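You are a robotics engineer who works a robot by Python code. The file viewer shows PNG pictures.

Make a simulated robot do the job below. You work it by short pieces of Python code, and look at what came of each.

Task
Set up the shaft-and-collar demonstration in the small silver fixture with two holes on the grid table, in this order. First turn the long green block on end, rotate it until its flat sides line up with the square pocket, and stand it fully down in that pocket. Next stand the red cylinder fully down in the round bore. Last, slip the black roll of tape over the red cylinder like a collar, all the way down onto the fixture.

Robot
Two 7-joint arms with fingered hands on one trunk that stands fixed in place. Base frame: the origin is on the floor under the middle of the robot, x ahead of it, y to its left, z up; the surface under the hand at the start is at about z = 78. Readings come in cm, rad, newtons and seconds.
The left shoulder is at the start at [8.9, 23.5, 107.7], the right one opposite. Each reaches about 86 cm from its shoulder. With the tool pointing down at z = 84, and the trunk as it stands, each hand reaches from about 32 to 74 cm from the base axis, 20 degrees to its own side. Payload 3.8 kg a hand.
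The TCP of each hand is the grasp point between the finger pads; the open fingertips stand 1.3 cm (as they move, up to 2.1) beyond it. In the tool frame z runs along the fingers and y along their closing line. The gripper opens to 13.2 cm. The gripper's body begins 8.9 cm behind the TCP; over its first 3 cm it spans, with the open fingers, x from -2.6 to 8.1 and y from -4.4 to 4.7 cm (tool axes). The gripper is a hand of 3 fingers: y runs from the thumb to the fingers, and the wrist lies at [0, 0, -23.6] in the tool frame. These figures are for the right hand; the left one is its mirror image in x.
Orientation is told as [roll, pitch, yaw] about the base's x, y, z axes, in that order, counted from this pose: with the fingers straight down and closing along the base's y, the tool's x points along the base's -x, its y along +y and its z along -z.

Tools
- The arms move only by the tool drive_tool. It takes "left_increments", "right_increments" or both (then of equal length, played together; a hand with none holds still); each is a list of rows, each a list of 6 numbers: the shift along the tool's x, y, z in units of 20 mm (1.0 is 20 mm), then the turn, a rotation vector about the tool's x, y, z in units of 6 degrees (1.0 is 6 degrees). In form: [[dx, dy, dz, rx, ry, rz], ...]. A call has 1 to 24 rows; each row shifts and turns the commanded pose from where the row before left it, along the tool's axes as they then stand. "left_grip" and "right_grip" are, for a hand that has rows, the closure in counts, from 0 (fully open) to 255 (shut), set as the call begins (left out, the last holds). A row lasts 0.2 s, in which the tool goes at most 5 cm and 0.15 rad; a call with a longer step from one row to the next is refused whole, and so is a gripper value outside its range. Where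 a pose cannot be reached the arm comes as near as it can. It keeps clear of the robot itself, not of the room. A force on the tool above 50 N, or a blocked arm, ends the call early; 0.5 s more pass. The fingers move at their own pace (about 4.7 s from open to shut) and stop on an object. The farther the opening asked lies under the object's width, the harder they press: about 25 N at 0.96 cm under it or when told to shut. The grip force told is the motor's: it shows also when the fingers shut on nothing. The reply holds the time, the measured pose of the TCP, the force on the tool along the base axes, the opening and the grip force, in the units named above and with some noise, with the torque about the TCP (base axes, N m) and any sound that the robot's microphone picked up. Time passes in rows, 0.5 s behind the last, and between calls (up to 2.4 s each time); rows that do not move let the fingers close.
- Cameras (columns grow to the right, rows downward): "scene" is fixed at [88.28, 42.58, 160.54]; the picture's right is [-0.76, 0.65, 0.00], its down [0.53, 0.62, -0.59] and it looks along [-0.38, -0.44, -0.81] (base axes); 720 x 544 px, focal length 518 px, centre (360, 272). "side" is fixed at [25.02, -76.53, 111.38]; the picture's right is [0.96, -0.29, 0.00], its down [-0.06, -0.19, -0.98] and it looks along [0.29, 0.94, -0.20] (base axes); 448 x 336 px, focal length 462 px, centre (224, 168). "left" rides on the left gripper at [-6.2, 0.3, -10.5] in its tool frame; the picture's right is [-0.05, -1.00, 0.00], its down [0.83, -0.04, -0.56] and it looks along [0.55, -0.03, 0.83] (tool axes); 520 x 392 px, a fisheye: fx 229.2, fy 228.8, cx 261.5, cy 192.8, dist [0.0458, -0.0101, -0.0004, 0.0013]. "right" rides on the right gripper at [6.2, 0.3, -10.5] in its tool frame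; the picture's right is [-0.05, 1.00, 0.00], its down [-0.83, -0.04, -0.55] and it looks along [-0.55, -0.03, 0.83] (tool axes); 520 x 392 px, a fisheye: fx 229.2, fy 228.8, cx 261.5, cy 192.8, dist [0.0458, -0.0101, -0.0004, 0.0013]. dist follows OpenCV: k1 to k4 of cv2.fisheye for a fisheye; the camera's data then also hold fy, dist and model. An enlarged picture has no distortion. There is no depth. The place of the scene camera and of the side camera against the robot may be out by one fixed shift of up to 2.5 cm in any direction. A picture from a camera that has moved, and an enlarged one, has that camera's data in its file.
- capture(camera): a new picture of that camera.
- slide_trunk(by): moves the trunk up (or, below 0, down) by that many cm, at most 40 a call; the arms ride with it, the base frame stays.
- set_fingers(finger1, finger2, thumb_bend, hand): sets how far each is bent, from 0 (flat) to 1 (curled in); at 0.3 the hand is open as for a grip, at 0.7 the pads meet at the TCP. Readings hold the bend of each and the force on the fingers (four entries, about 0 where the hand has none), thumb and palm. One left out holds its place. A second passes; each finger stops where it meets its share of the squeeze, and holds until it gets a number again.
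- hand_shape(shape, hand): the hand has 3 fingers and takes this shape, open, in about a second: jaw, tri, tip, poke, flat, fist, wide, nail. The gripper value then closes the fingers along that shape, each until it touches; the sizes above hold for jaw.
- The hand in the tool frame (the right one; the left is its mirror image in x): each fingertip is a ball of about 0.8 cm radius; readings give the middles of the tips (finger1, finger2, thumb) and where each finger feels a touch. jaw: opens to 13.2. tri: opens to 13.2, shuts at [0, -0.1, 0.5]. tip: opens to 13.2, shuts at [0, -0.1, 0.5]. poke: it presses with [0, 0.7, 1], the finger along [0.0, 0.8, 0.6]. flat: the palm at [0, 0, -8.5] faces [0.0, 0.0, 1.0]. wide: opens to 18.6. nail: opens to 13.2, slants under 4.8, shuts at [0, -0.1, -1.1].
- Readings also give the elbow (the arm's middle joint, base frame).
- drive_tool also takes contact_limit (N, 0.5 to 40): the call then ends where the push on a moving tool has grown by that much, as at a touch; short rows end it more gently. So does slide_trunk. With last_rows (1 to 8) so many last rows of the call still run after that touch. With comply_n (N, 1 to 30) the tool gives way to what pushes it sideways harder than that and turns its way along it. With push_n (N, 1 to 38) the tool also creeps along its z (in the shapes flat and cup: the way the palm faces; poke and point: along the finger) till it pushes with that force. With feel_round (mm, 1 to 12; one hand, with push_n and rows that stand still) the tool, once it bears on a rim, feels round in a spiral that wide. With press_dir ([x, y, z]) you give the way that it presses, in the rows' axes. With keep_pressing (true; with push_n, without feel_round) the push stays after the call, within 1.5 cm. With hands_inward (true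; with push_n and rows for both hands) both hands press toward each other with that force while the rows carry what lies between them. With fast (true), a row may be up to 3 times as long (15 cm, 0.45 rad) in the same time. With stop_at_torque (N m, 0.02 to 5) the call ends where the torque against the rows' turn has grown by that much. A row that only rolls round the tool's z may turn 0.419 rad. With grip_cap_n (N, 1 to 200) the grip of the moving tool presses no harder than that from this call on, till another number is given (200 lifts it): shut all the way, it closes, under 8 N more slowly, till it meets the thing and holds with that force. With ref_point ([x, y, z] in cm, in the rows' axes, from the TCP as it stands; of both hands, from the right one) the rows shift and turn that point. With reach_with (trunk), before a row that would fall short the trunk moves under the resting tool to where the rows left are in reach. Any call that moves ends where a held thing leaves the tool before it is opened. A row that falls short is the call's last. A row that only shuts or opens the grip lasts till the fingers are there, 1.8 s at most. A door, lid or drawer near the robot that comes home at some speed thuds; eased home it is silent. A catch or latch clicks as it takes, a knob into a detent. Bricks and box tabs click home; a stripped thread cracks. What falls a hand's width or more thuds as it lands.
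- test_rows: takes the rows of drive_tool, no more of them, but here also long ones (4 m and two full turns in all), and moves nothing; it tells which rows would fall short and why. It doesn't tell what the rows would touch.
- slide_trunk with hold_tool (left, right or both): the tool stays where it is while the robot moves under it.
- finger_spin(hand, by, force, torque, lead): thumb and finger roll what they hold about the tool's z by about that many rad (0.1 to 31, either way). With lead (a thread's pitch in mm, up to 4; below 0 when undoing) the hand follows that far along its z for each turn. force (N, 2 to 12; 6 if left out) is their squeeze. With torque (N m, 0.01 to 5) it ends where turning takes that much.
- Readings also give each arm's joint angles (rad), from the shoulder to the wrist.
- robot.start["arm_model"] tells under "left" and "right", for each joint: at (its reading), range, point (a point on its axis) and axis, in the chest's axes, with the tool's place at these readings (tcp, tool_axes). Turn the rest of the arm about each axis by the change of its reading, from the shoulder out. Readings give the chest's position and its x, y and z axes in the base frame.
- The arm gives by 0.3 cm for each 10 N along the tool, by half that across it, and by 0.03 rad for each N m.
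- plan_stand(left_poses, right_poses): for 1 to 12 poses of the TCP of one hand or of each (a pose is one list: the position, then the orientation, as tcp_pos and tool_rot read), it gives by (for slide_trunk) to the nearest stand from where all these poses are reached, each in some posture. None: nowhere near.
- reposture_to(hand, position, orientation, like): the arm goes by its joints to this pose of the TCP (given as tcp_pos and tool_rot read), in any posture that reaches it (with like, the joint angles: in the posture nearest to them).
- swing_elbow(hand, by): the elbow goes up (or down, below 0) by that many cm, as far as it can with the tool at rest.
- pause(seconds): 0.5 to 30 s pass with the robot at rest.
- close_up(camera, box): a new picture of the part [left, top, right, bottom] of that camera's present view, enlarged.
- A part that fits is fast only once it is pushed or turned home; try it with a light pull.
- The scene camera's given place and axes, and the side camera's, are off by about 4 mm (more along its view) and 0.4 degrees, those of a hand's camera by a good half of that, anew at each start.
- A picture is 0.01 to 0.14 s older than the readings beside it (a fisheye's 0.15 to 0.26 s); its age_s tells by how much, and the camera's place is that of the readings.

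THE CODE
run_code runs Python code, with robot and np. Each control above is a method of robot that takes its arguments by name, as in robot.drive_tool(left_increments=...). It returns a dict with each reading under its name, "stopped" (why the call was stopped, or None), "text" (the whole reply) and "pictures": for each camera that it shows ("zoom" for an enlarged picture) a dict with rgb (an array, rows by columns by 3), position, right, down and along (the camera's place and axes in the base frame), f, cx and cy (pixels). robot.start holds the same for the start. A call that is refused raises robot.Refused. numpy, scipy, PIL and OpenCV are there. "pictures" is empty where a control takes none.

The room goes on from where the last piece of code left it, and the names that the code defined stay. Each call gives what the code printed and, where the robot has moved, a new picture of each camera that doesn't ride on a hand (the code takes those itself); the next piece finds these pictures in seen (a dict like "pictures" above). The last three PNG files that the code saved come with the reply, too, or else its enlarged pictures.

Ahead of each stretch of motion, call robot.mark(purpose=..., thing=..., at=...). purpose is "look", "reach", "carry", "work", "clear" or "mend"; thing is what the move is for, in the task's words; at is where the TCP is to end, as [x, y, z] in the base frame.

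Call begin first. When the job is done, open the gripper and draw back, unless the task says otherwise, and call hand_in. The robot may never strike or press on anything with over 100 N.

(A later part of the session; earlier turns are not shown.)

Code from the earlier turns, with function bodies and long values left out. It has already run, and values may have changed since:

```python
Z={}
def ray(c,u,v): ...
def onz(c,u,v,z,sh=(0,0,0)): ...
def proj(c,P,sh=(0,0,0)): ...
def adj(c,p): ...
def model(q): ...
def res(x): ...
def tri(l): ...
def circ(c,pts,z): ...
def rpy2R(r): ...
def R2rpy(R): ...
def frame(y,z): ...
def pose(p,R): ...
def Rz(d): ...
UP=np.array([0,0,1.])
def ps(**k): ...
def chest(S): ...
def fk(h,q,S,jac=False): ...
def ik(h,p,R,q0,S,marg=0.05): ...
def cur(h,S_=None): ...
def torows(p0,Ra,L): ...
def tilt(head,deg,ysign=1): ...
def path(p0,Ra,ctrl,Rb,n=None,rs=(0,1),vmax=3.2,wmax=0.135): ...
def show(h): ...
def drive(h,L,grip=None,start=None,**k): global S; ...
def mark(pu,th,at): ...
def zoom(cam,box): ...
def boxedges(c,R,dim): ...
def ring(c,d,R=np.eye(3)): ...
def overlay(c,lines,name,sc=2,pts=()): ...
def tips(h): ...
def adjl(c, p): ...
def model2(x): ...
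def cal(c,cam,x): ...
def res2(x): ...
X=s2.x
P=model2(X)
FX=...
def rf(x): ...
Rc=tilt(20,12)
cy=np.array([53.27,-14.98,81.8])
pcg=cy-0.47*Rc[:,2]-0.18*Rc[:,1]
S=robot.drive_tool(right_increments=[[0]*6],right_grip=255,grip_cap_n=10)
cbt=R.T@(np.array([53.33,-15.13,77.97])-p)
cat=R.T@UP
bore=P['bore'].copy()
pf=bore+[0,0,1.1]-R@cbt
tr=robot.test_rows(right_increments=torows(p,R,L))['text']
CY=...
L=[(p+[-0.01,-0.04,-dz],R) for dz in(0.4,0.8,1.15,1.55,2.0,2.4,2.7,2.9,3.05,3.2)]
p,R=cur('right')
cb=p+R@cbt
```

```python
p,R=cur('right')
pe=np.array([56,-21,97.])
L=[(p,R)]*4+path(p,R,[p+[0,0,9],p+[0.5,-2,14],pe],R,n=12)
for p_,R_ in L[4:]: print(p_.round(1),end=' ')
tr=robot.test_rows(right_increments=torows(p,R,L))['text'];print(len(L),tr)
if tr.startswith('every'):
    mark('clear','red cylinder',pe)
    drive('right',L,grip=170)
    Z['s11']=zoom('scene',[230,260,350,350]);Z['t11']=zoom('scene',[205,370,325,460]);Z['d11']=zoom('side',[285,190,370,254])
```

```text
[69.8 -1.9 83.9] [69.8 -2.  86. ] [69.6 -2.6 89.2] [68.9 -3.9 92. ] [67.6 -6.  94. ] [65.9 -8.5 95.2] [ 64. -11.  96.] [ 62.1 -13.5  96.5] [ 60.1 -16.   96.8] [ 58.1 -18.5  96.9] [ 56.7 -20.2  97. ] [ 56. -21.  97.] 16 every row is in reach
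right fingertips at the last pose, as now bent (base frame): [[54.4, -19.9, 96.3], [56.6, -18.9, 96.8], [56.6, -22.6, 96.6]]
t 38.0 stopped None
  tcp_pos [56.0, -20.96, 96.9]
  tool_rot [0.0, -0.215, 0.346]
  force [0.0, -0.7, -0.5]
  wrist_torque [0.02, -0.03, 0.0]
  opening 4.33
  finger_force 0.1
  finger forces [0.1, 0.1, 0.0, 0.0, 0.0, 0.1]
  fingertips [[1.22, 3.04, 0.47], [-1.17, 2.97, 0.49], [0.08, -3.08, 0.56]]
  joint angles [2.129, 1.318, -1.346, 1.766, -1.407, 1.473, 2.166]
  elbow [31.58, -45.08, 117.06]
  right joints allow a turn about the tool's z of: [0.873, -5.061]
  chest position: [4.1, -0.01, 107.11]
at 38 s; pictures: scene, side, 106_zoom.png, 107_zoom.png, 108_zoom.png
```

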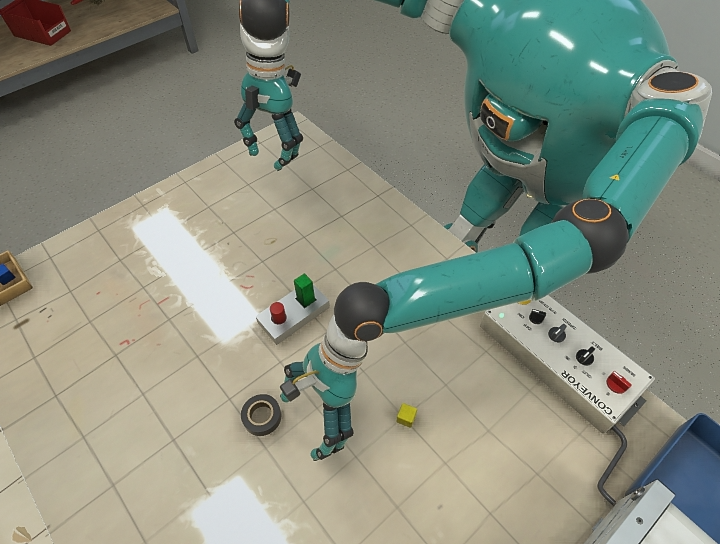

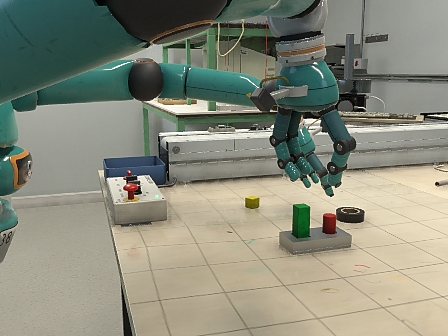

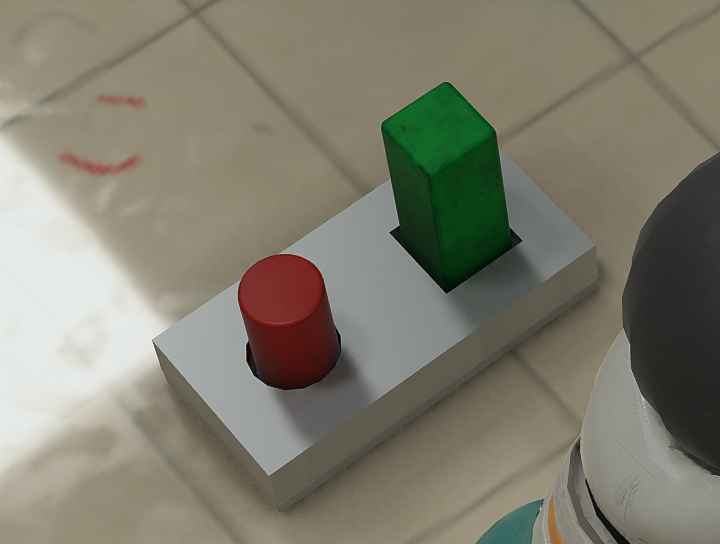

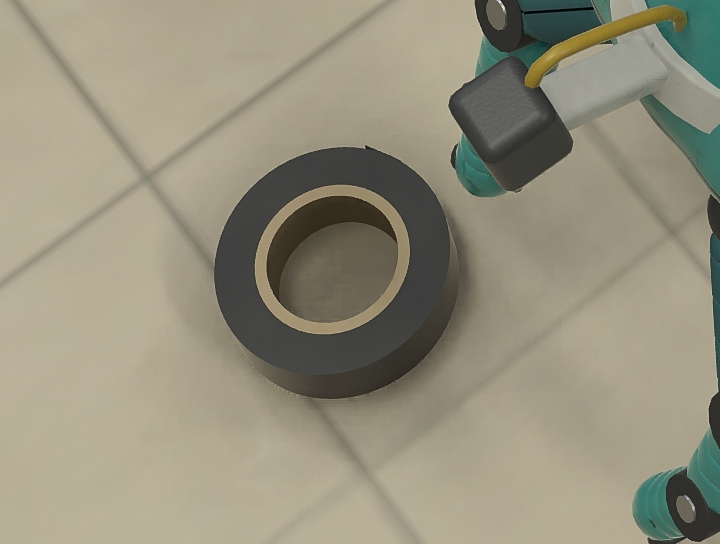

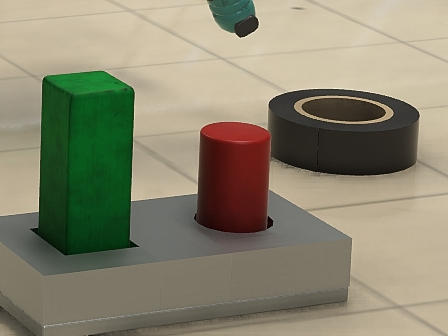

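```python
Cs=cal(Z['s11'],'scene',X);Cd=cal(Z['d11'],'side',X);Ct=cal(Z['t11'],'scene',X)
ctop=tri([(Cs,281,289),(Cd,235,131)]);print('cyl top',ctop)
print('tape',tri([(Ct,332,259),(Cd,343,109)]),circ(Ct,[(214,270),(340,146),(450,252),(324,375)],79.82))
tc=circ(Ct,[(214,270),(340,146),(450,252),(324,375)],79.82)[0]
tp=np.r_[tc,79.5]
for d in(22,24,26,28,30,31,32,33,34,36):
    R=tilt(-10,d);p=tp-0.45*R[:,2]
    print('tape',d,robot.test_rows(left_increments=torows(*cur('left'),[(p+[-2,0,4],R),(p,R)]))['text'].split('\n')[0])
    print(ik('left',p,R,np.array(S['left_joint angles']),S))
```

```text
cyl top [69.826 -1.68  83.606]
tape [82.183 10.344 79.773] (array([82.212, 10.313]), np.float64(6.226473443535833))
tape 22 left hand would fall short: row 1, 2 (row 1: the arm is stretched; short by 2.0 cm and 0.035 rad; no clear posture reaches the last pose from here; it does with the tool turned by [-0.087, -0.524, 0.0] rad about the base axes; with reach_with the robot looks for a place from which the rows are in reach)
(array([ 1.963,  0.328, -1.499,  0.191, -1.447,  0.978, -1.45 ]), np.float64(2.4940920679046394))
tape 24 left hand would fall short: row 1, 2 (row 1: the arm is stretched; short by 0.8 cm and 0.017 rad; the last pose is in reach with the trunk moved by -15.0 cm; with reach_with the robot looks for a place from which the rows are in reach)
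(array([ 1.958,  0.327, -1.482,  0.191, -1.468,  0.959, -1.448]), np.float64(1.9948349520319937))
tape 26 left hand would fall short: row 2 (row 2: the arm is stretched; short by 4.1 cm and 0.0 rad; the last pose is in reach with the trunk moved by -10.0 cm; with reach_with the robot looks for a place from which the rows are in reach)
(array([ 1.951,  0.325, -1.436,  0.191, -1.518,  0.943, -1.446]), np.float64(1.499269883198473))
tape 28 left hand would fall short: row 2 (row 2: the arm is stretched; short by 2.6 cm and 0.0 rad; the last pose is in reach with the trunk moved by -5.0 cm; with reach_with the robot looks for a place from which the rows are in reach)
(array([ 1.945,  0.324, -1.411,  0.191, -1.546,  0.925, -1.444]), np.float64(1.0076465784615225))
tape 30 left hand would fall short: row 2 (row 2: the arm is stretched; short by 1.2 cm and 0.0 rad; the last pose is in reach with the trunk moved by -5.0 cm; with reach_with the robot looks for a place from which the rows are in reach)
(array([ 1.939,  0.323, -1.396,  0.191, -1.565,  0.904, -1.441]), np.float64(0.5203051375796816))
tape 31 left hand would fall short: row 2 (row 2: the arm is stretched; short by 0.7 cm and 0.0 rad; the last pose is in reach with the trunk moved by -5.0 cm; with reach_with the robot looks for a place from which the rows are in reach)
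(array([ 1.935,  0.321, -1.373,  0.191, -1.59 ,  0.895, -1.44 ]), np.float64(0.27838418778268426))
tape 32 every row is in reach
(array([ 1.935,  0.322, -1.399,  0.193, -1.568,  0.882, -1.437]), np.float64(0.03761756183742854))
tape 33 every row is in reach
(array([ 1.932,  0.411, -1.485,  0.378, -1.569,  0.849, -1.307]), np.float64(0.000314188096455138))
tape 34 every row is in reach
(array([ 1.929,  0.452, -1.505,  0.466, -1.6  ,  0.824, -1.24 ]), np.float64(0.0001635350022782475))
tape 36 every row is in reach
(array([ 1.924,  0.507, -1.534,  0.585, -1.656,  0.779, -1.137]), np.float64(6.233752523631294e-05))
at 38 s; pictures: scene, side
```

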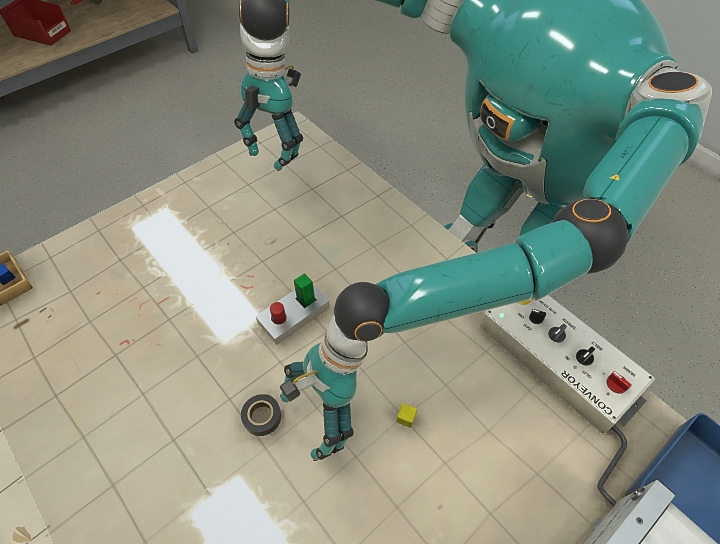

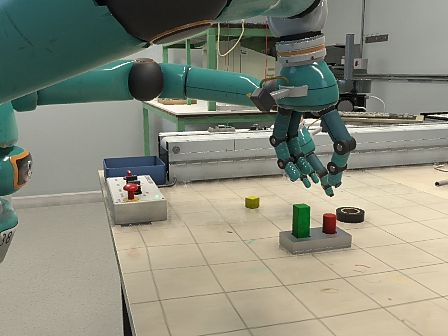

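```python
print('estop',tri([(cal(seen['scene'],'scene',X),525,286),(cal(seen['side'],'side',X),131,186)]))
mark('reach','black roll of tape',cur('left')[0])
S=robot.slide_trunk(by=-11,hold_tool='both');show('left');print(S['right_tcp_pos'],S['right_elbow'],S['chest axes'])
for d in(23,24,25,26,27,28,30):
    R=tilt(-10,d);p=tp-0.45*R[:,2]
    print('tape',d,robot.test_rows(left_increments=torows(*cur('left'),[(p+[-1.5,0,3.5],R),(p,R)]))['text'].split('\n')[0])
    q,e=ik('left',p,R,np.array(S['left_joint angles']),S);print(q,e,fk('left',q,S)[2][3])
```

```text
estop [35.752 24.03  85.909]
t 40.4 stopped None
  tcp_pos [78.42, 17.78, 84.35]
  tool_rot [-0.002, -0.466, -0.088]
  force [-0.8, 0.0, -0.3]
  wrist_torque [0.01, 0.0, -0.01]
  opening 8.24
  finger_force 0.1
  finger forces [0.0, 0.0, 0.0, 0.1, 0.0, 0.1]
  fingertips [[-1.24, 5.02, 0.47], [1.2, 4.96, 0.52], [-0.03, -5.09, 0.39]]
  joint angles [2.278, 0.887, -1.489, 0.963, -1.585, 1.208, -1.047]
  elbow [41.27, 32.3, 103.47]
  chest position: [6.01, 0.06, 96.61]
[55.95, -20.94, 97.1] [33.02, -43.58, 109.43] [[0.8225, 0.0, -0.5688], [0.0, 1.0, 0.0], [0.5688, 0.0, 0.8225]]
tape 23 left hand would fall short: row 2 (row 2: the arm is stretched; short by 2.8 cm and 0.0 rad; the last pose is in reach with the trunk moved by -10.0 cm; with reach_with the robot looks for a place from which the rows are in reach)
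[ 2.252  0.4   -1.438  0.191 -1.498  1.2   -1.458] 0.7406514965585641 [42.536 17.533 99.362]
tape 24 left hand would fall short: row 2 (row 2: the arm is stretched; short by 1.6 cm and 0.0 rad; the last pose is in reach with the trunk moved by -5.0 cm; with reach_with the robot looks for a place from which the rows are in reach)
[ 2.251  0.4   -1.436  0.191 -1.502  1.192 -1.457] 0.4770501321601324 [42.538 17.532 99.327]
tape 25 every row is in reach
[ 2.249  0.399 -1.42   0.191 -1.519  1.185 -1.456] 0.21388913176653607 [42.542 17.539 99.289]
tape 26 every row is in reach
[ 2.243  0.445 -1.436  0.288 -1.524  1.169 -1.401] 0.0009628268162747502 [42.769 19.016 99.404]
tape 27 every row is in reach
[ 2.235  0.514 -1.453  0.434 -1.544  1.144 -1.316] 0.00030350305806117896 [42.979 21.252 99.621]
tape 28 every row is in reach
[ 2.23   0.555 -1.464  0.52  -1.561  1.121 -1.264] 0.0001867686356526633 [43.029 22.575 99.747]
tape 30 every row is in reach
[ 2.223  0.614 -1.48   0.645 -1.593  1.078 -1.184] 9.412488951860538e-05 [43.006 24.476 99.917]
at 40 s; pictures: scene, side
```

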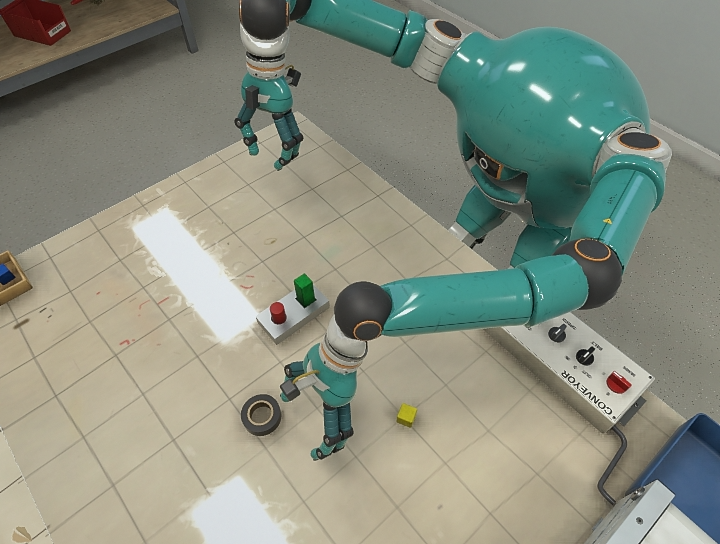

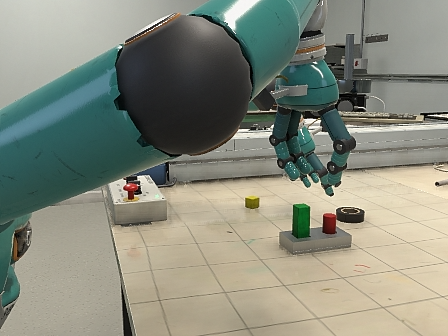

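```python
Rt=tilt(-10,26.5);pt=tp-0.45*Rt[:,2]-0.08*Rt[:,1]
pre=pt-2.6*Rt[:,2]
p,R=cur('left')
L=path(p,R,[pre-2.5*Rt[:,2],pre],Rt,n=6)
tr=robot.test_rows(left_increments=torows(p,R,L))['text'];print(pre,tr)
if tr.startswith('every'):
    mark('reach','black roll of tape',pre)
    drive('left',L)
    TP=ring(np.r_[tc,79.82],6.2)+ring(np.r_[tc,79.82],3.45)+ring(np.r_[tc,77.97],3.45)
    Z['l12']=zoom('left',[160,80,360,280]);Z['s12']=zoom('scene',[205,365,325,455]);Z['d12']=zoom('side',[310,175,390,235])
    overlay(cal(Z['l12'],'left',X),TP,'a.png',sc=2,pts=tips('left'))
    overlay(cal(Z['s12'],'scene',X),TP,'b.png',sc=1.5,pts=tips('left'))
    overlay(cal(Z['d12'],'side',X),TP,'c.png',sc=2,pts=tips('left'))
```

```text
[80.858 10.471 82.23 ] every row is in reach
left fingertips at the last pose, as now bent (base frame): [[83.0, 15.2, 82.3], [80.9, 15.5, 81.2], [80.1, 5.4, 81.9]]
t 42.1 stopped None
  tcp_pos [80.75, 10.45, 82.13]
  tool_rot [0.004, -0.463, -0.175]
  force [0.2, -0.2, 0.5]
  wrist_torque [0.0, -0.03, 0.03]
  opening 8.24
  finger_force 0.0
  finger forces [0.0, 0.1, 0.0, 0.0, 0.0, 0.0]
  fingertips [[-1.24, 5.02, 0.47], [1.2, 4.96, 0.52], [-0.03, -5.09, 0.39]]
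  joint angles [2.265, 0.611, -1.463, 0.623, -1.564, 1.185, -1.21]
  elbow [42.94, 23.89, 101.34]
  left joints allow a turn about the tool's z of: [1.745, -4.189]
  chest position: [6.03, 0.06, 96.61]
at 42 s; pictures: scene, side, a.png, b.png, c.png
```

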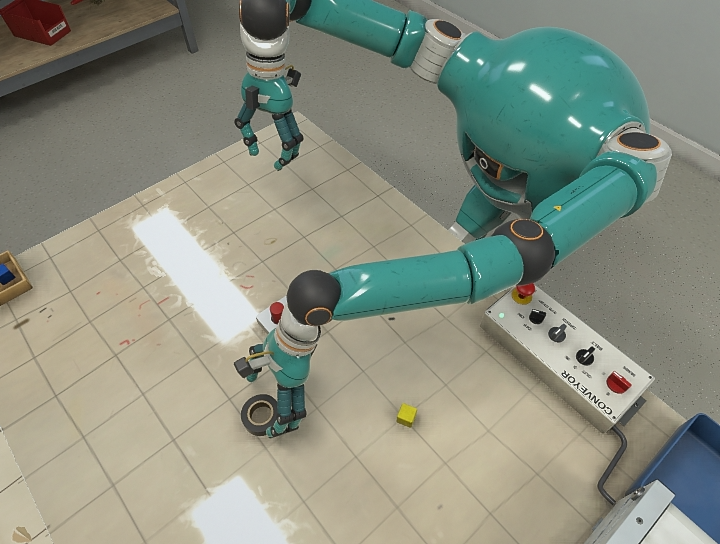

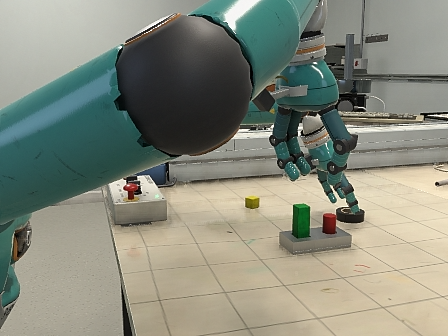

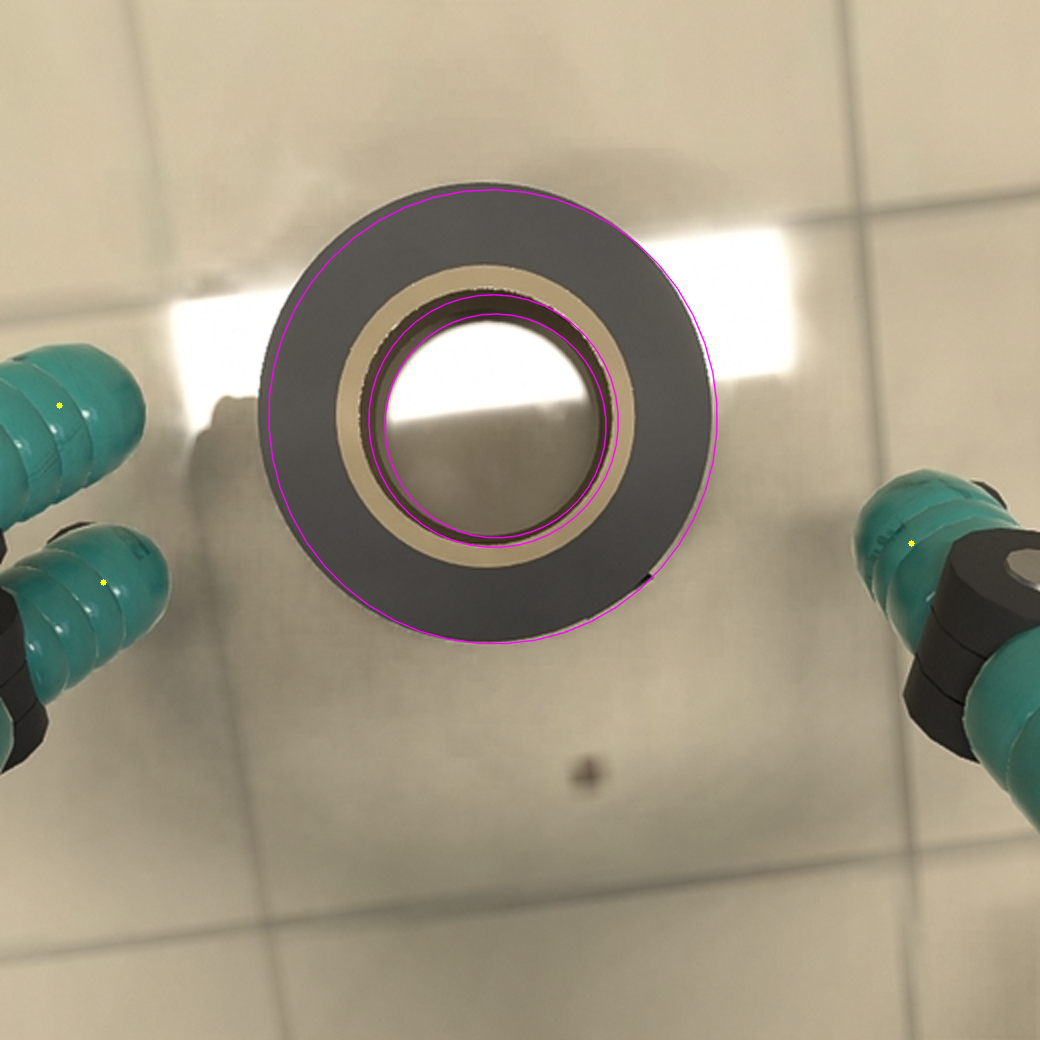

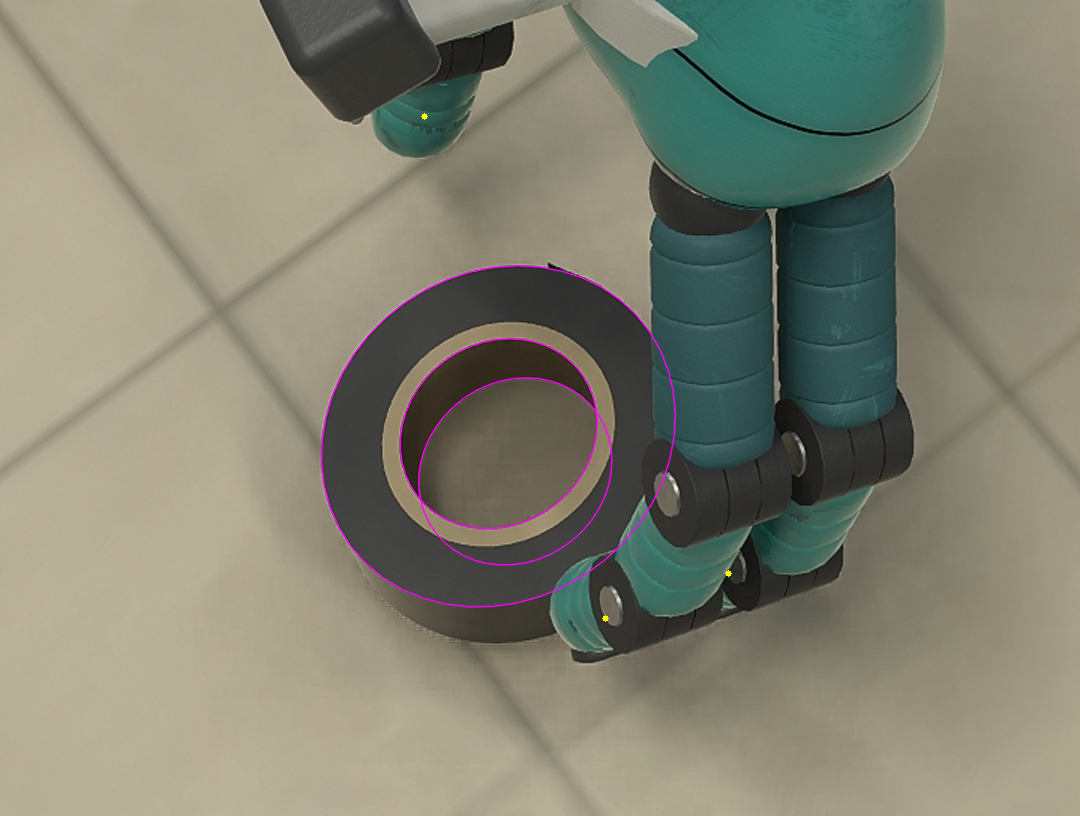

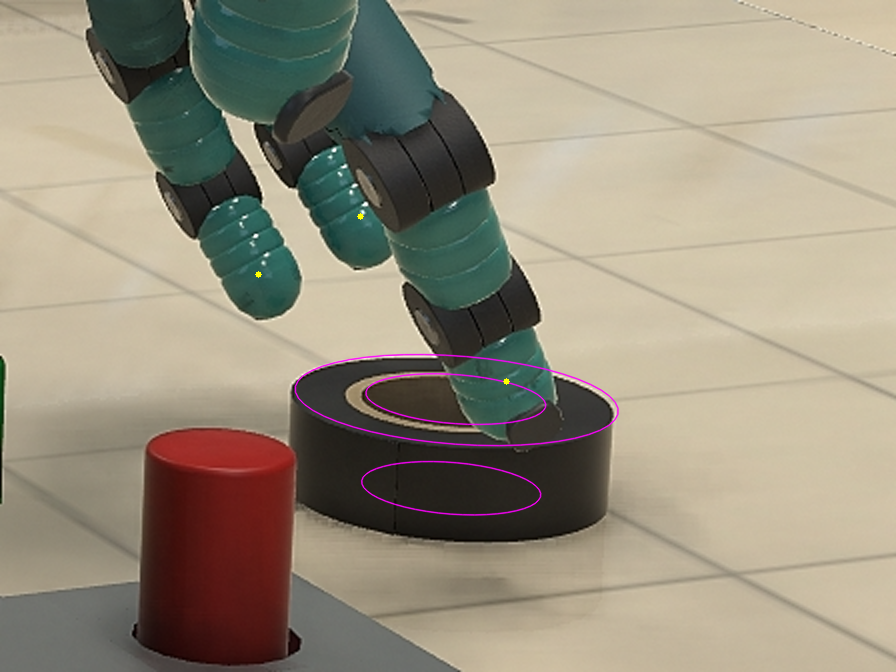

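```python
pt2=pt+[0.0,0.08,0.04]
mark('reach','black roll of tape',pt2)
drive('left',path(*cur('left'),[pt2],Rt,n=5),contact_limit=3)
print(pt2)
if np.linalg.norm(cur('left')[0]-pt2)<0.4:
    S=robot.drive_tool(left_increments=[[0]*6],left_grip=255,grip_cap_n=10);show('left')
Z['l13']=zoom('left',[160,80,360,280]);Z['s13']=zoom('scene',[205,365,325,455]);Z['d13']=zoom('side',[310,175,390,235])
overlay(cal(Z['l13'],'left',X),TP,'a.png',sc=1.5,pts=tips('left'))
overlay(cal(Z['s13'],'scene',X),TP,'b.png',sc=1.5,pts=tips('left'))
overlay(cal(Z['d13'],'side',X),TP,'c.png',sc=2,pts=tips('left'))
```

```text
t 43.8 stopped None
  tcp_pos [82.11, 10.33, 79.97]
  tool_rot [-0.009, -0.459, -0.169]
  force [0.0, -0.7, 0.4]
  wrist_torque [0.02, -0.01, -0.06]
  opening 8.24
  finger_force 0.2
  finger forces [0.1, 0.4, 0.0, 0.1, 0.0, 0.1]
  fingertips [[-1.24, 5.02, 0.47], [1.2, 4.96, 0.52], [-0.03, -5.09, 0.39]]
  joint angles [2.238, 0.489, -1.438, 0.372, -1.534, 1.162, -1.354]
  elbow [43.13, 20.32, 99.63]
  left_touch: [-, [1.58, 5.19, 1.43], -]
  left joints allow a turn about the tool's z of: [1.571, -4.538]
  chest position: [6.03, 0.07, 96.61]
[82.    10.349 79.943]
t 45.8 stopped None
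  tcp_pos [82.26, 10.48, 80.12]
  tool_rot [-0.007, -0.459, -0.169]
  force [-0.9, -0.5, -0.1]
  wrist_torque [0.04, 0.02, 0.01]
  opening 5.42
  finger_force 10.2
  finger forces [4.0, 5.4, 0.0, 0.0, 8.8, 0.0]
  fingertips [[-1.23, 3.33, 0.52], [1.19, 3.4, 0.48], [-0.04, -3.69, 0.39]]
  joint angles [2.239, 0.489, -1.438, 0.372, -1.534, 1.162, -1.353]
  elbow [43.4, 20.46, 99.37]
  left_touch: [[-0.8, 2.88, 0.45], [1.27, 2.99, 0.73], [-0.03, -3.09, 0.47]]
  left joints allow a turn about the tool's z of: [1.571, -4.538]
  chest position: [6.02, 0.06, 96.61]
at 46 s; pictures: scene, side, a.png, b.png, c.png
```

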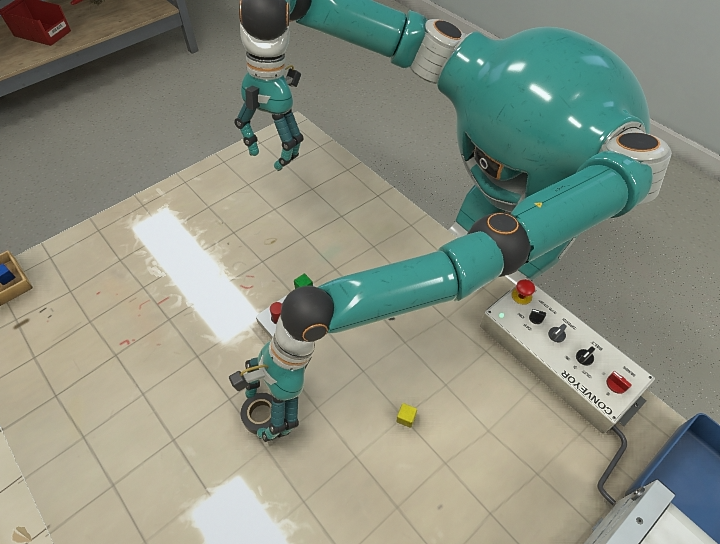

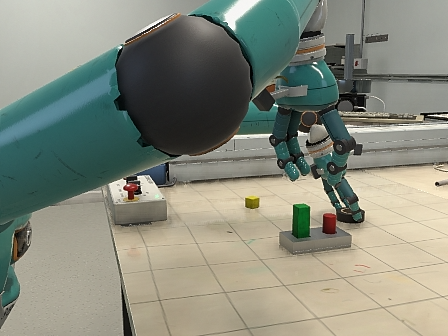

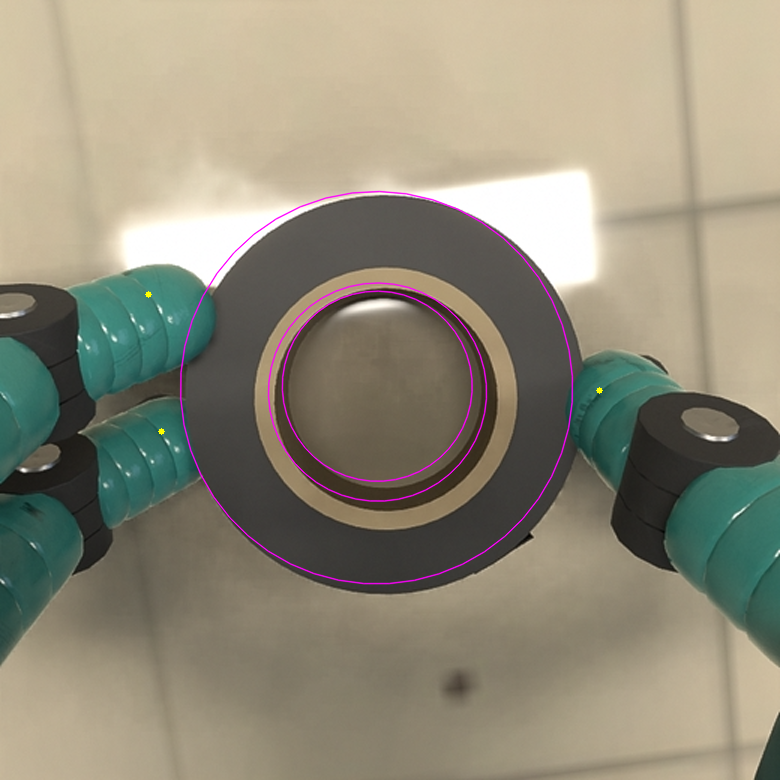

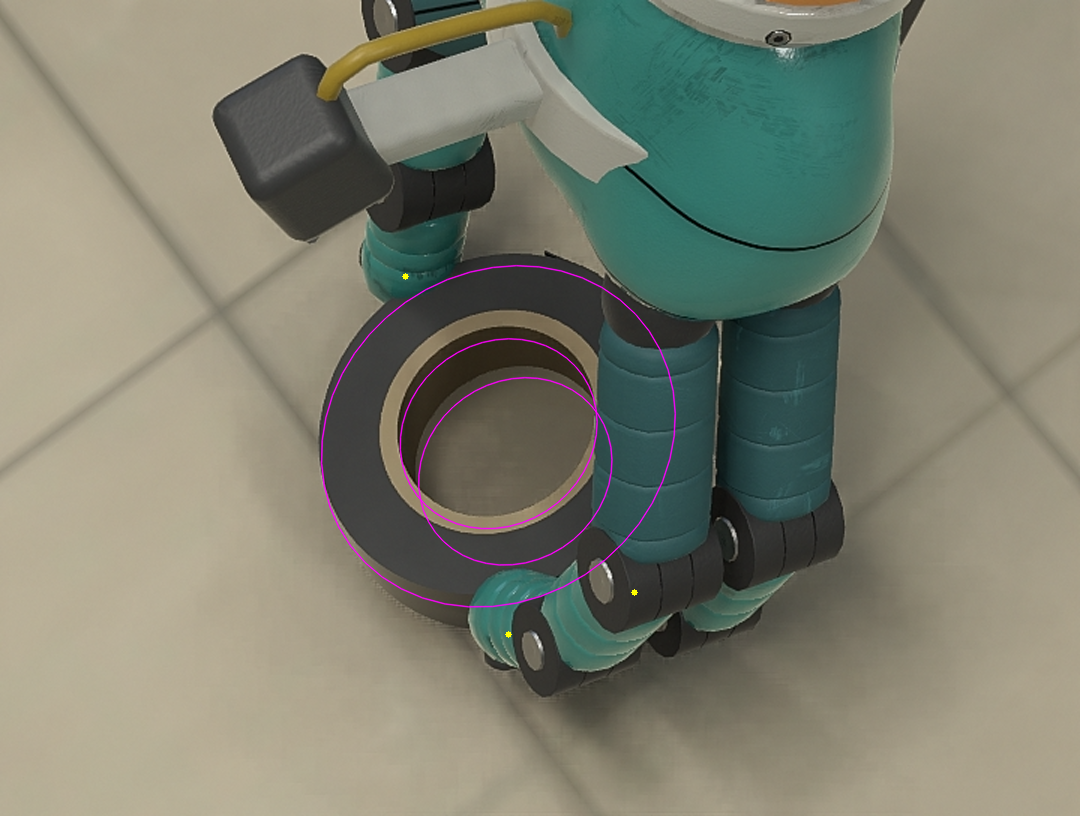

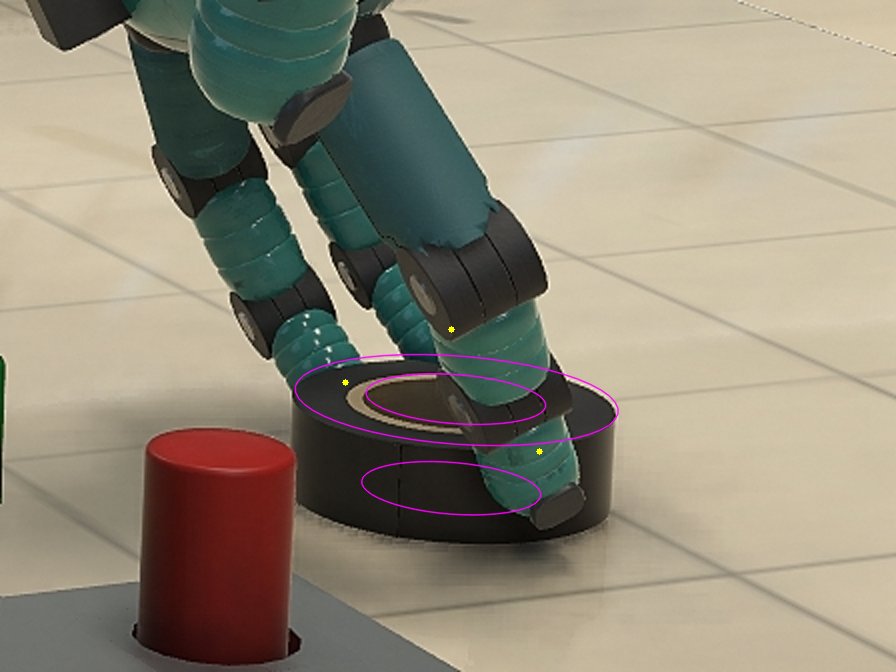

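```python
p,R=cur('left')
c=cal(Z['l13'],'left',X)
for z in(79.8,79.9,80.0): print(z,circ(c,np.array([(186,395),(386,195),(585,395),(386,594)])/1.5,z))
cc=circ(c,np.array([(186,395),(386,195),(585,395),(386,594)])/1.5,79.95)[0]
tbt=R.T@(np.r_[cc,78.08]-p);tat=R.T@UP
pf=np.r_[ctop[:2],84.6]-R@tbt
L=path(p,R,[p+[-1.5,0,7],pf+[3,3,2],pf],R,n=11)
for p_,R_ in L: print((p_+R_@tbt).round(1),end=' ')
tr=robot.test_rows(left_increments=torows(p,R,L+[(pf-[0,0,4.5],R)]))['text'];print(tr)
if tr.startswith('every'):
    mark('carry','black roll of tape',pf)
    drive('left',L)
    p,R=cur('left');tb=p+R@tbt;print(tb)
    TP=ring(tb,6.2)+ring(tb+[0,0,1.85],6.2)+ring(tb+[0,0,1.85],3.45)+ring(ctop,2.45)
    Z['l14']=zoom('left',[160,80,360,280]);Z['s14']=zoom('scene',[215,260,335,350]);Z['d14']=zoom('side',[285,180,370,244])
    overlay(cal(Z['l14'],'left',X),TP,'a.png',sc=1.5)
    overlay(cal(Z['s14'],'scene',X),TP,'b.png',sc=1.5)
    overlay(cal(Z['d14'],'side',X),TP,'c.png',sc=2)
```

```text
79.8 (array([82.075, 10.178]), np.float64(6.3296178704903685))
79.9 (array([82.082, 10.178]), np.float64(6.278329476395412))
80.0 (array([82.089, 10.179]), np.float64(6.227041082295066))
[81.9 10.1 78.8] [81.4  9.9 80.2] [80.3  9.  82. ] [78.9  7.8 83.3] [77.5  6.4 84.3] [76.   4.8 84.9] [74.4  3.2 85.3] [72.9  1.5 85.4] [71.3 -0.1 85.2] [70.3 -1.2 84.9] [69.8 -1.7 84.6] every row is in reach
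left fingertips at the last pose, as now bent (base frame): [[71.7, 1.6, 82.1], [69.6, 2.0, 81.0], [69.4, -5.1, 81.7]]
t 48.4 stopped None
  tcp_pos [69.76, -1.49, 86.55]
  tool_rot [-0.007, -0.459, -0.168]
  force [-0.6, 0.5, -0.1]
  wrist_torque [-0.01, -0.02, -0.02]
  opening 5.37
  finger_force 10.1
  finger forces [3.9, 4.9, 0.0, 0.1, 9.3, 0.0]
  fingertips [[-1.23, 3.33, 0.52], [1.19, 3.4, 0.48], [-0.04, -3.69, 0.39]]
  joint angles [2.403, 0.665, -1.489, 1.194, -1.641, 1.302, -0.653]
  elbow [42.22, 24.63, 106.02]
  left_touch: [[-0.96, 2.8, 0.58], [1.09, 2.71, 0.46], [0.01, -3.16, 0.36]]
  left joints allow a turn about the tool's z of: [2.269, -3.665]
  chest position: [6.03, 0.06, 96.61]
[69.586 -1.792 84.51 ]
at 48 s; pictures: scene, side, a.png, b.png, c.png
```

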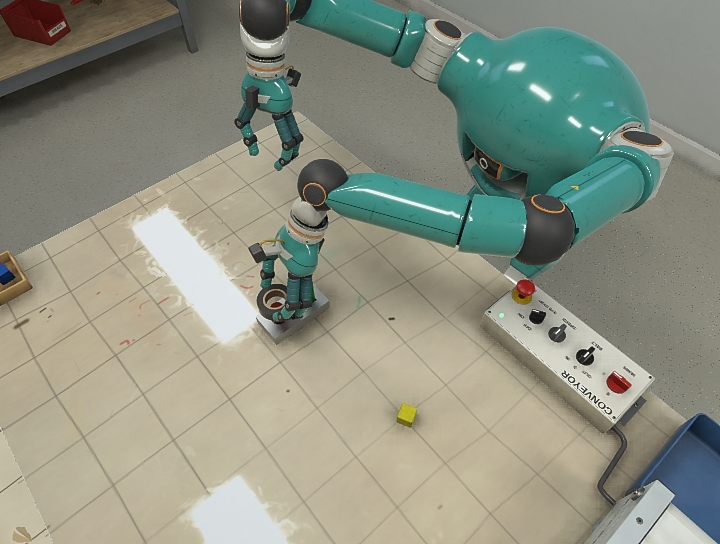

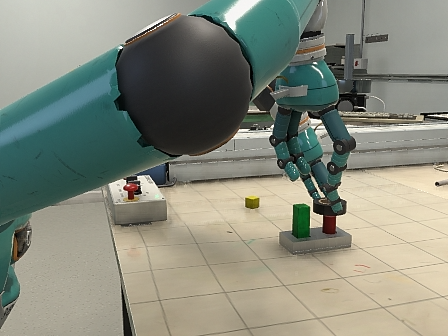

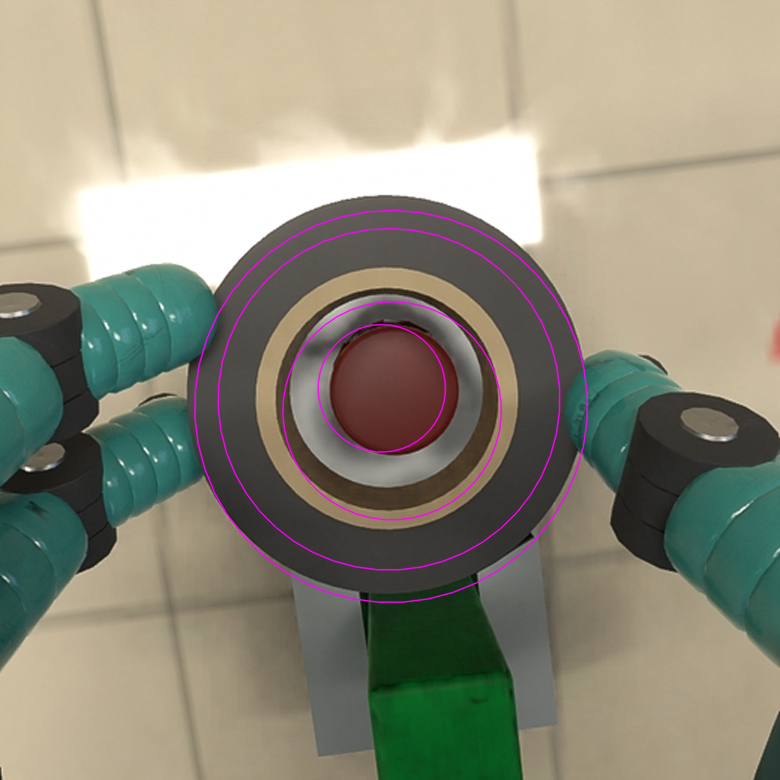

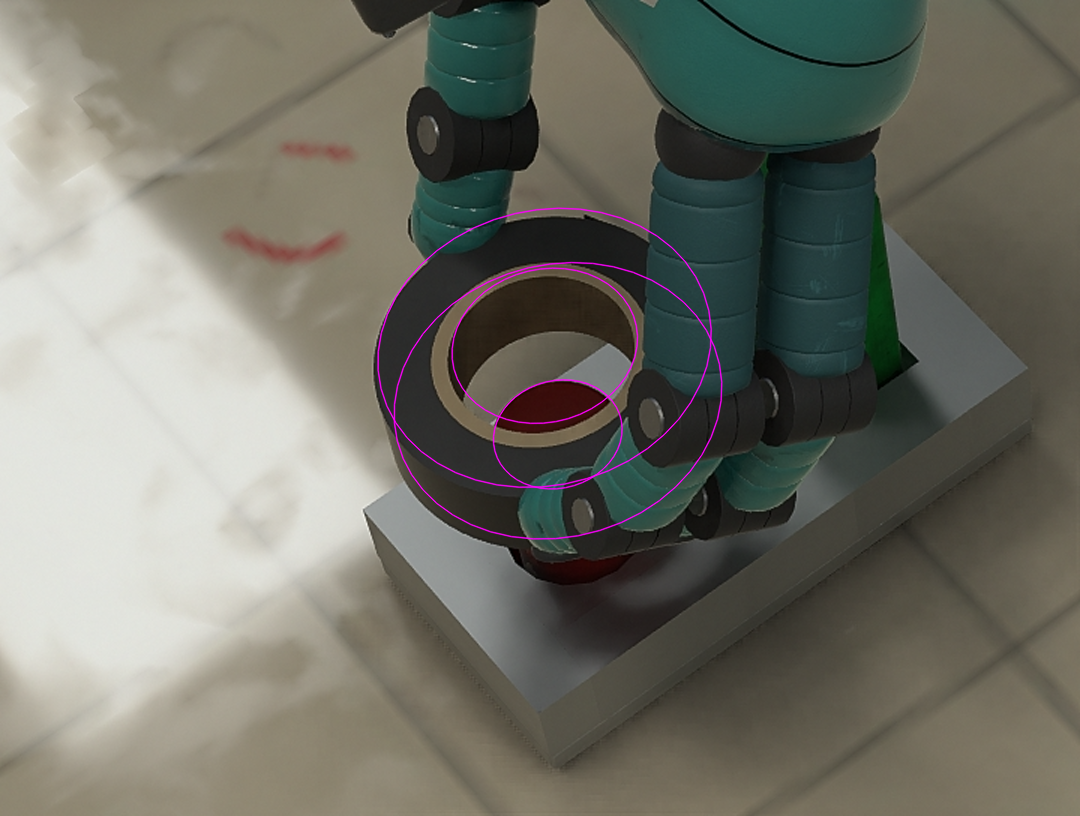

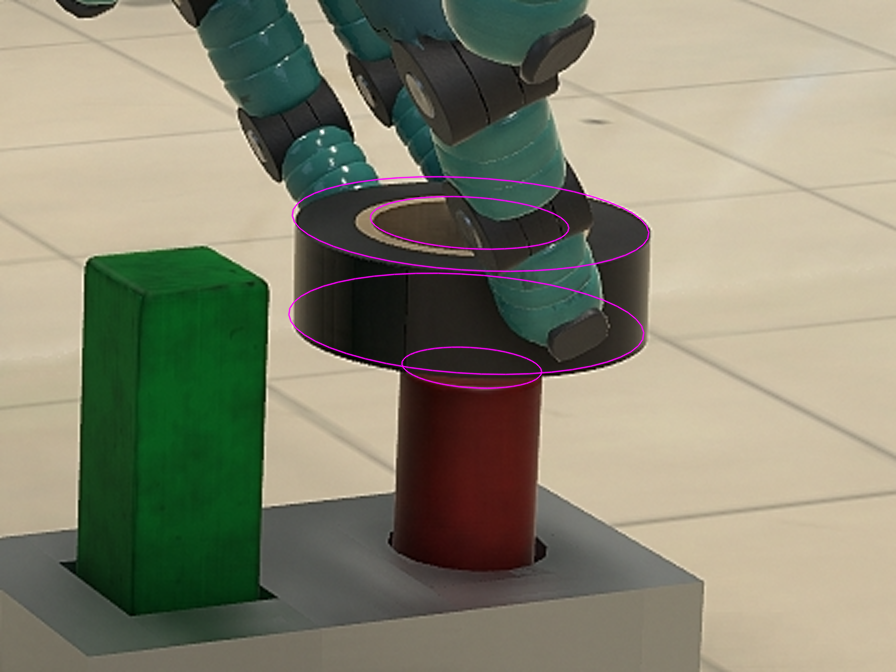

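```python
p,R=cur('left')
L=[(p+[0.04,-0.08,-dz],R) for dz in(0.4,0.9,1.4,1.9,2.4,2.9,3.4,3.8,4.05,4.25,4.4,4.55)]
mark('carry','black roll of tape',L[-1][0])
drive('left',L,contact_limit=3)
p,R=cur('left');print(p+R@tbt)
Z['l15']=zoom('left',[160,80,360,280]);Z['d15']=zoom('side',[285,190,370,254])
```

```text
t 51.3 stopped stopped in row 12 (left hand): the force on the tool changed by as much as was asked; the commanded pose now lies on the row's line, as far along as the tool got
  tcp_pos [69.85, -1.63, 82.39]
  tool_rot [-0.003, -0.46, -0.17]
  force [0.8, -1.2, 1.5]
  wrist_torque [0.09, 0.0, 0.01]
  opening 5.37
  finger_force 10.2
  finger forces [4.4, 5.1, 0.0, 0.1, 9.2, 0.0]
  fingertips [[-1.23, 3.33, 0.52], [1.19, 3.4, 0.48], [-0.04, -3.69, 0.39]]
  joint angles [2.344, 0.656, -1.511, 1.223, -1.689, 1.246, -0.614]
  elbow [42.39, 24.82, 103.8]
  left_touch: [[-0.9, 2.84, 0.51], [1.05, 2.75, 0.5], [0.0, -3.1, 0.39]]
  left joints allow a turn about the tool's z of: [2.269, -3.665]
  chest position: [6.01, 0.06, 96.61]
  stopped in row 12 (left hand): the force on the tool changed by as much as was asked; the commanded pose now lies on the row's line, as far along as the tool got
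[69.679 -1.925 80.349]
at 51 s; pictures: scene, side, 149_zoom.png, 150_zoom.png
```

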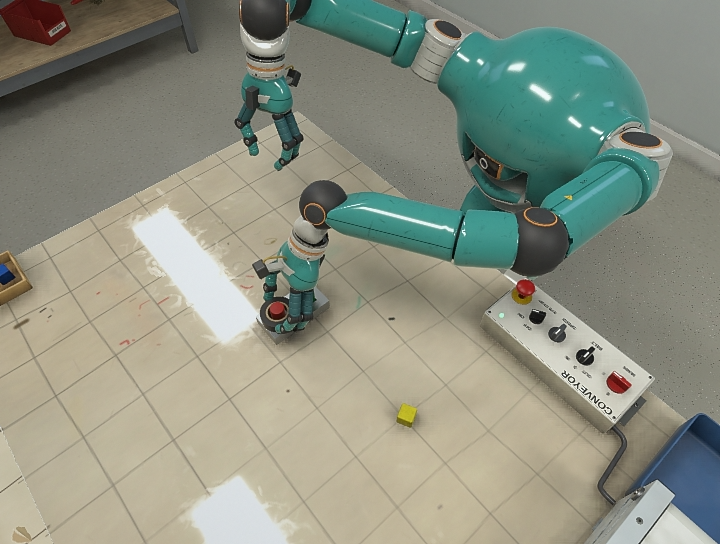

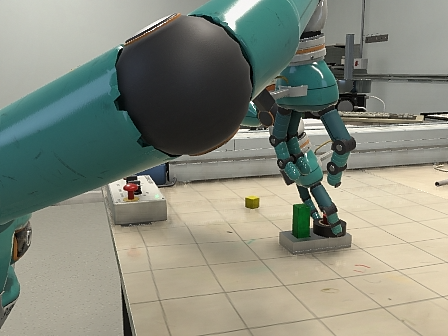

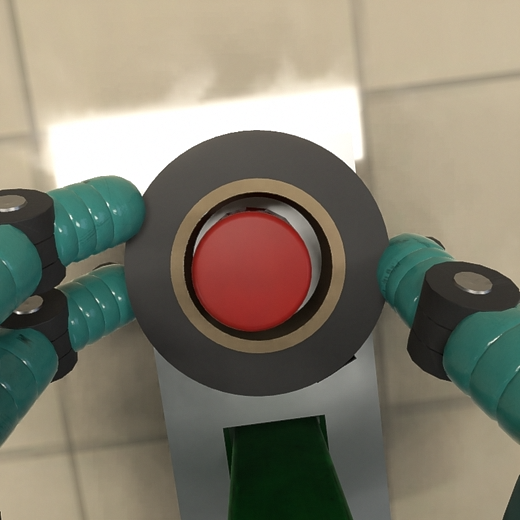

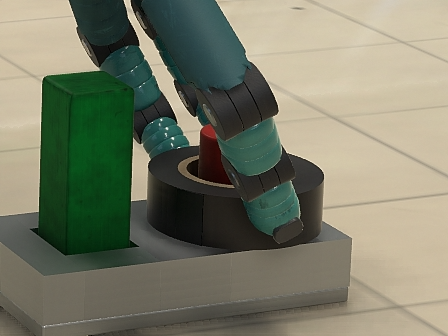

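```python
p,R=cur('left')
pe=np.array([61,13,98.])
L=[(p,R)]*4+path(p,R,[p+[0,0,9],p+[-1,0.5,14],pe],R,n=10)
for p_,R_ in L[4:]: print(p_.round(1),end=' ')
tr=robot.test_rows(left_increments=torows(p,R,L))['text'];print(len(L),tr)
if tr.startswith('every'):
    mark('clear','black roll of tape',pe)
    drive('left',L,grip=70)
    Z['s16']=zoom('scene',[230,260,350,350]);Z['d16']=zoom('side',[272,192,362,260])
```

```text
[69.8 -1.6 83.5] [69.8 -1.6 85.8] [69.5 -1.2 89.1] [68.7 -0.1 92.2] [67.4  1.9 94.5] [65.9  4.4 96. ] [64.3  7.2 97. ] [62.6 10.1 97.6] [61.5 12.  97.9] [61. 13. 98.] 14 every row is in reach
left fingertips at the last pose, as now bent (base frame): [[62.9, 16.1, 98.0], [60.8, 16.6, 96.9], [60.6, 9.4, 97.6]]
t 55.7 stopped None
  tcp_pos [61.14, 13.07, 97.87]
  tool_rot [-0.008, -0.461, -0.168]
  force [0.1, 0.6, -0.5]
  wrist_torque [0.02, -0.02, -0.02]
  opening 9.35
  finger_force 0.1
  finger forces [0.0, 0.0, 0.1, 0.0, 0.0, 0.0]
  fingertips [[-1.18, 5.45, 0.54], [1.14, 5.49, 0.56], [0.04, -5.6, 0.4]]
  joint angles [2.532, 1.176, -1.377, 1.669, -1.489, 1.506, -0.672]
  elbow [35.06, 39.34, 111.58]
  left joints allow a turn about the tool's z of: [2.269, -3.665]
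  chest position: [6.01, 0.07, 96.64]
at 56 s; pictures: scene, side, 154_zoom.png, 155_zoom.png
```

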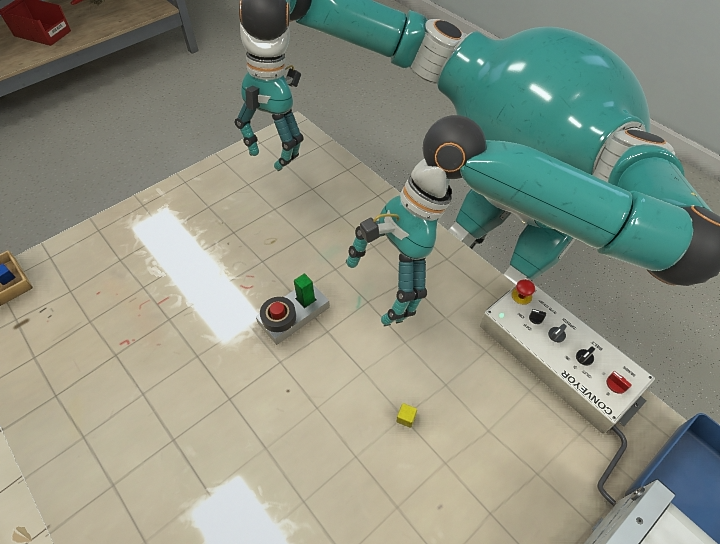

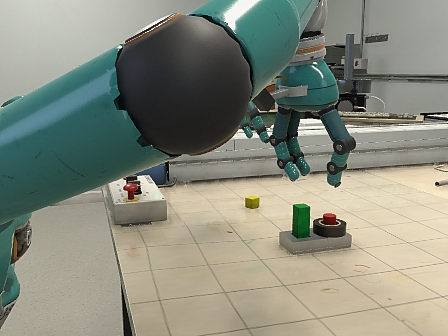

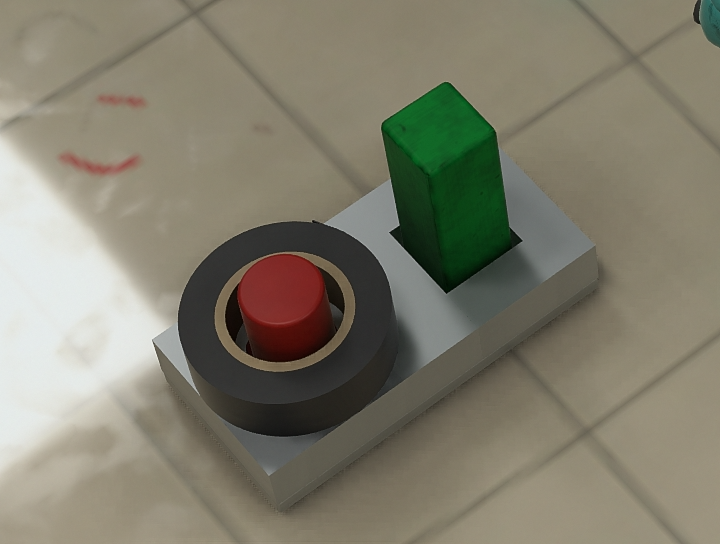

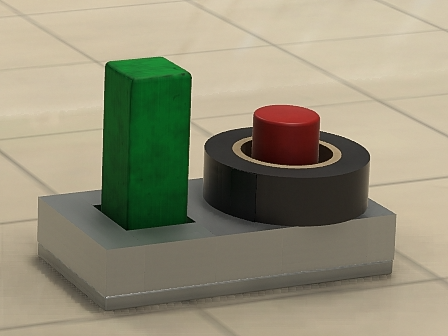

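Request:
hand_in()

```text
Handed in.
```

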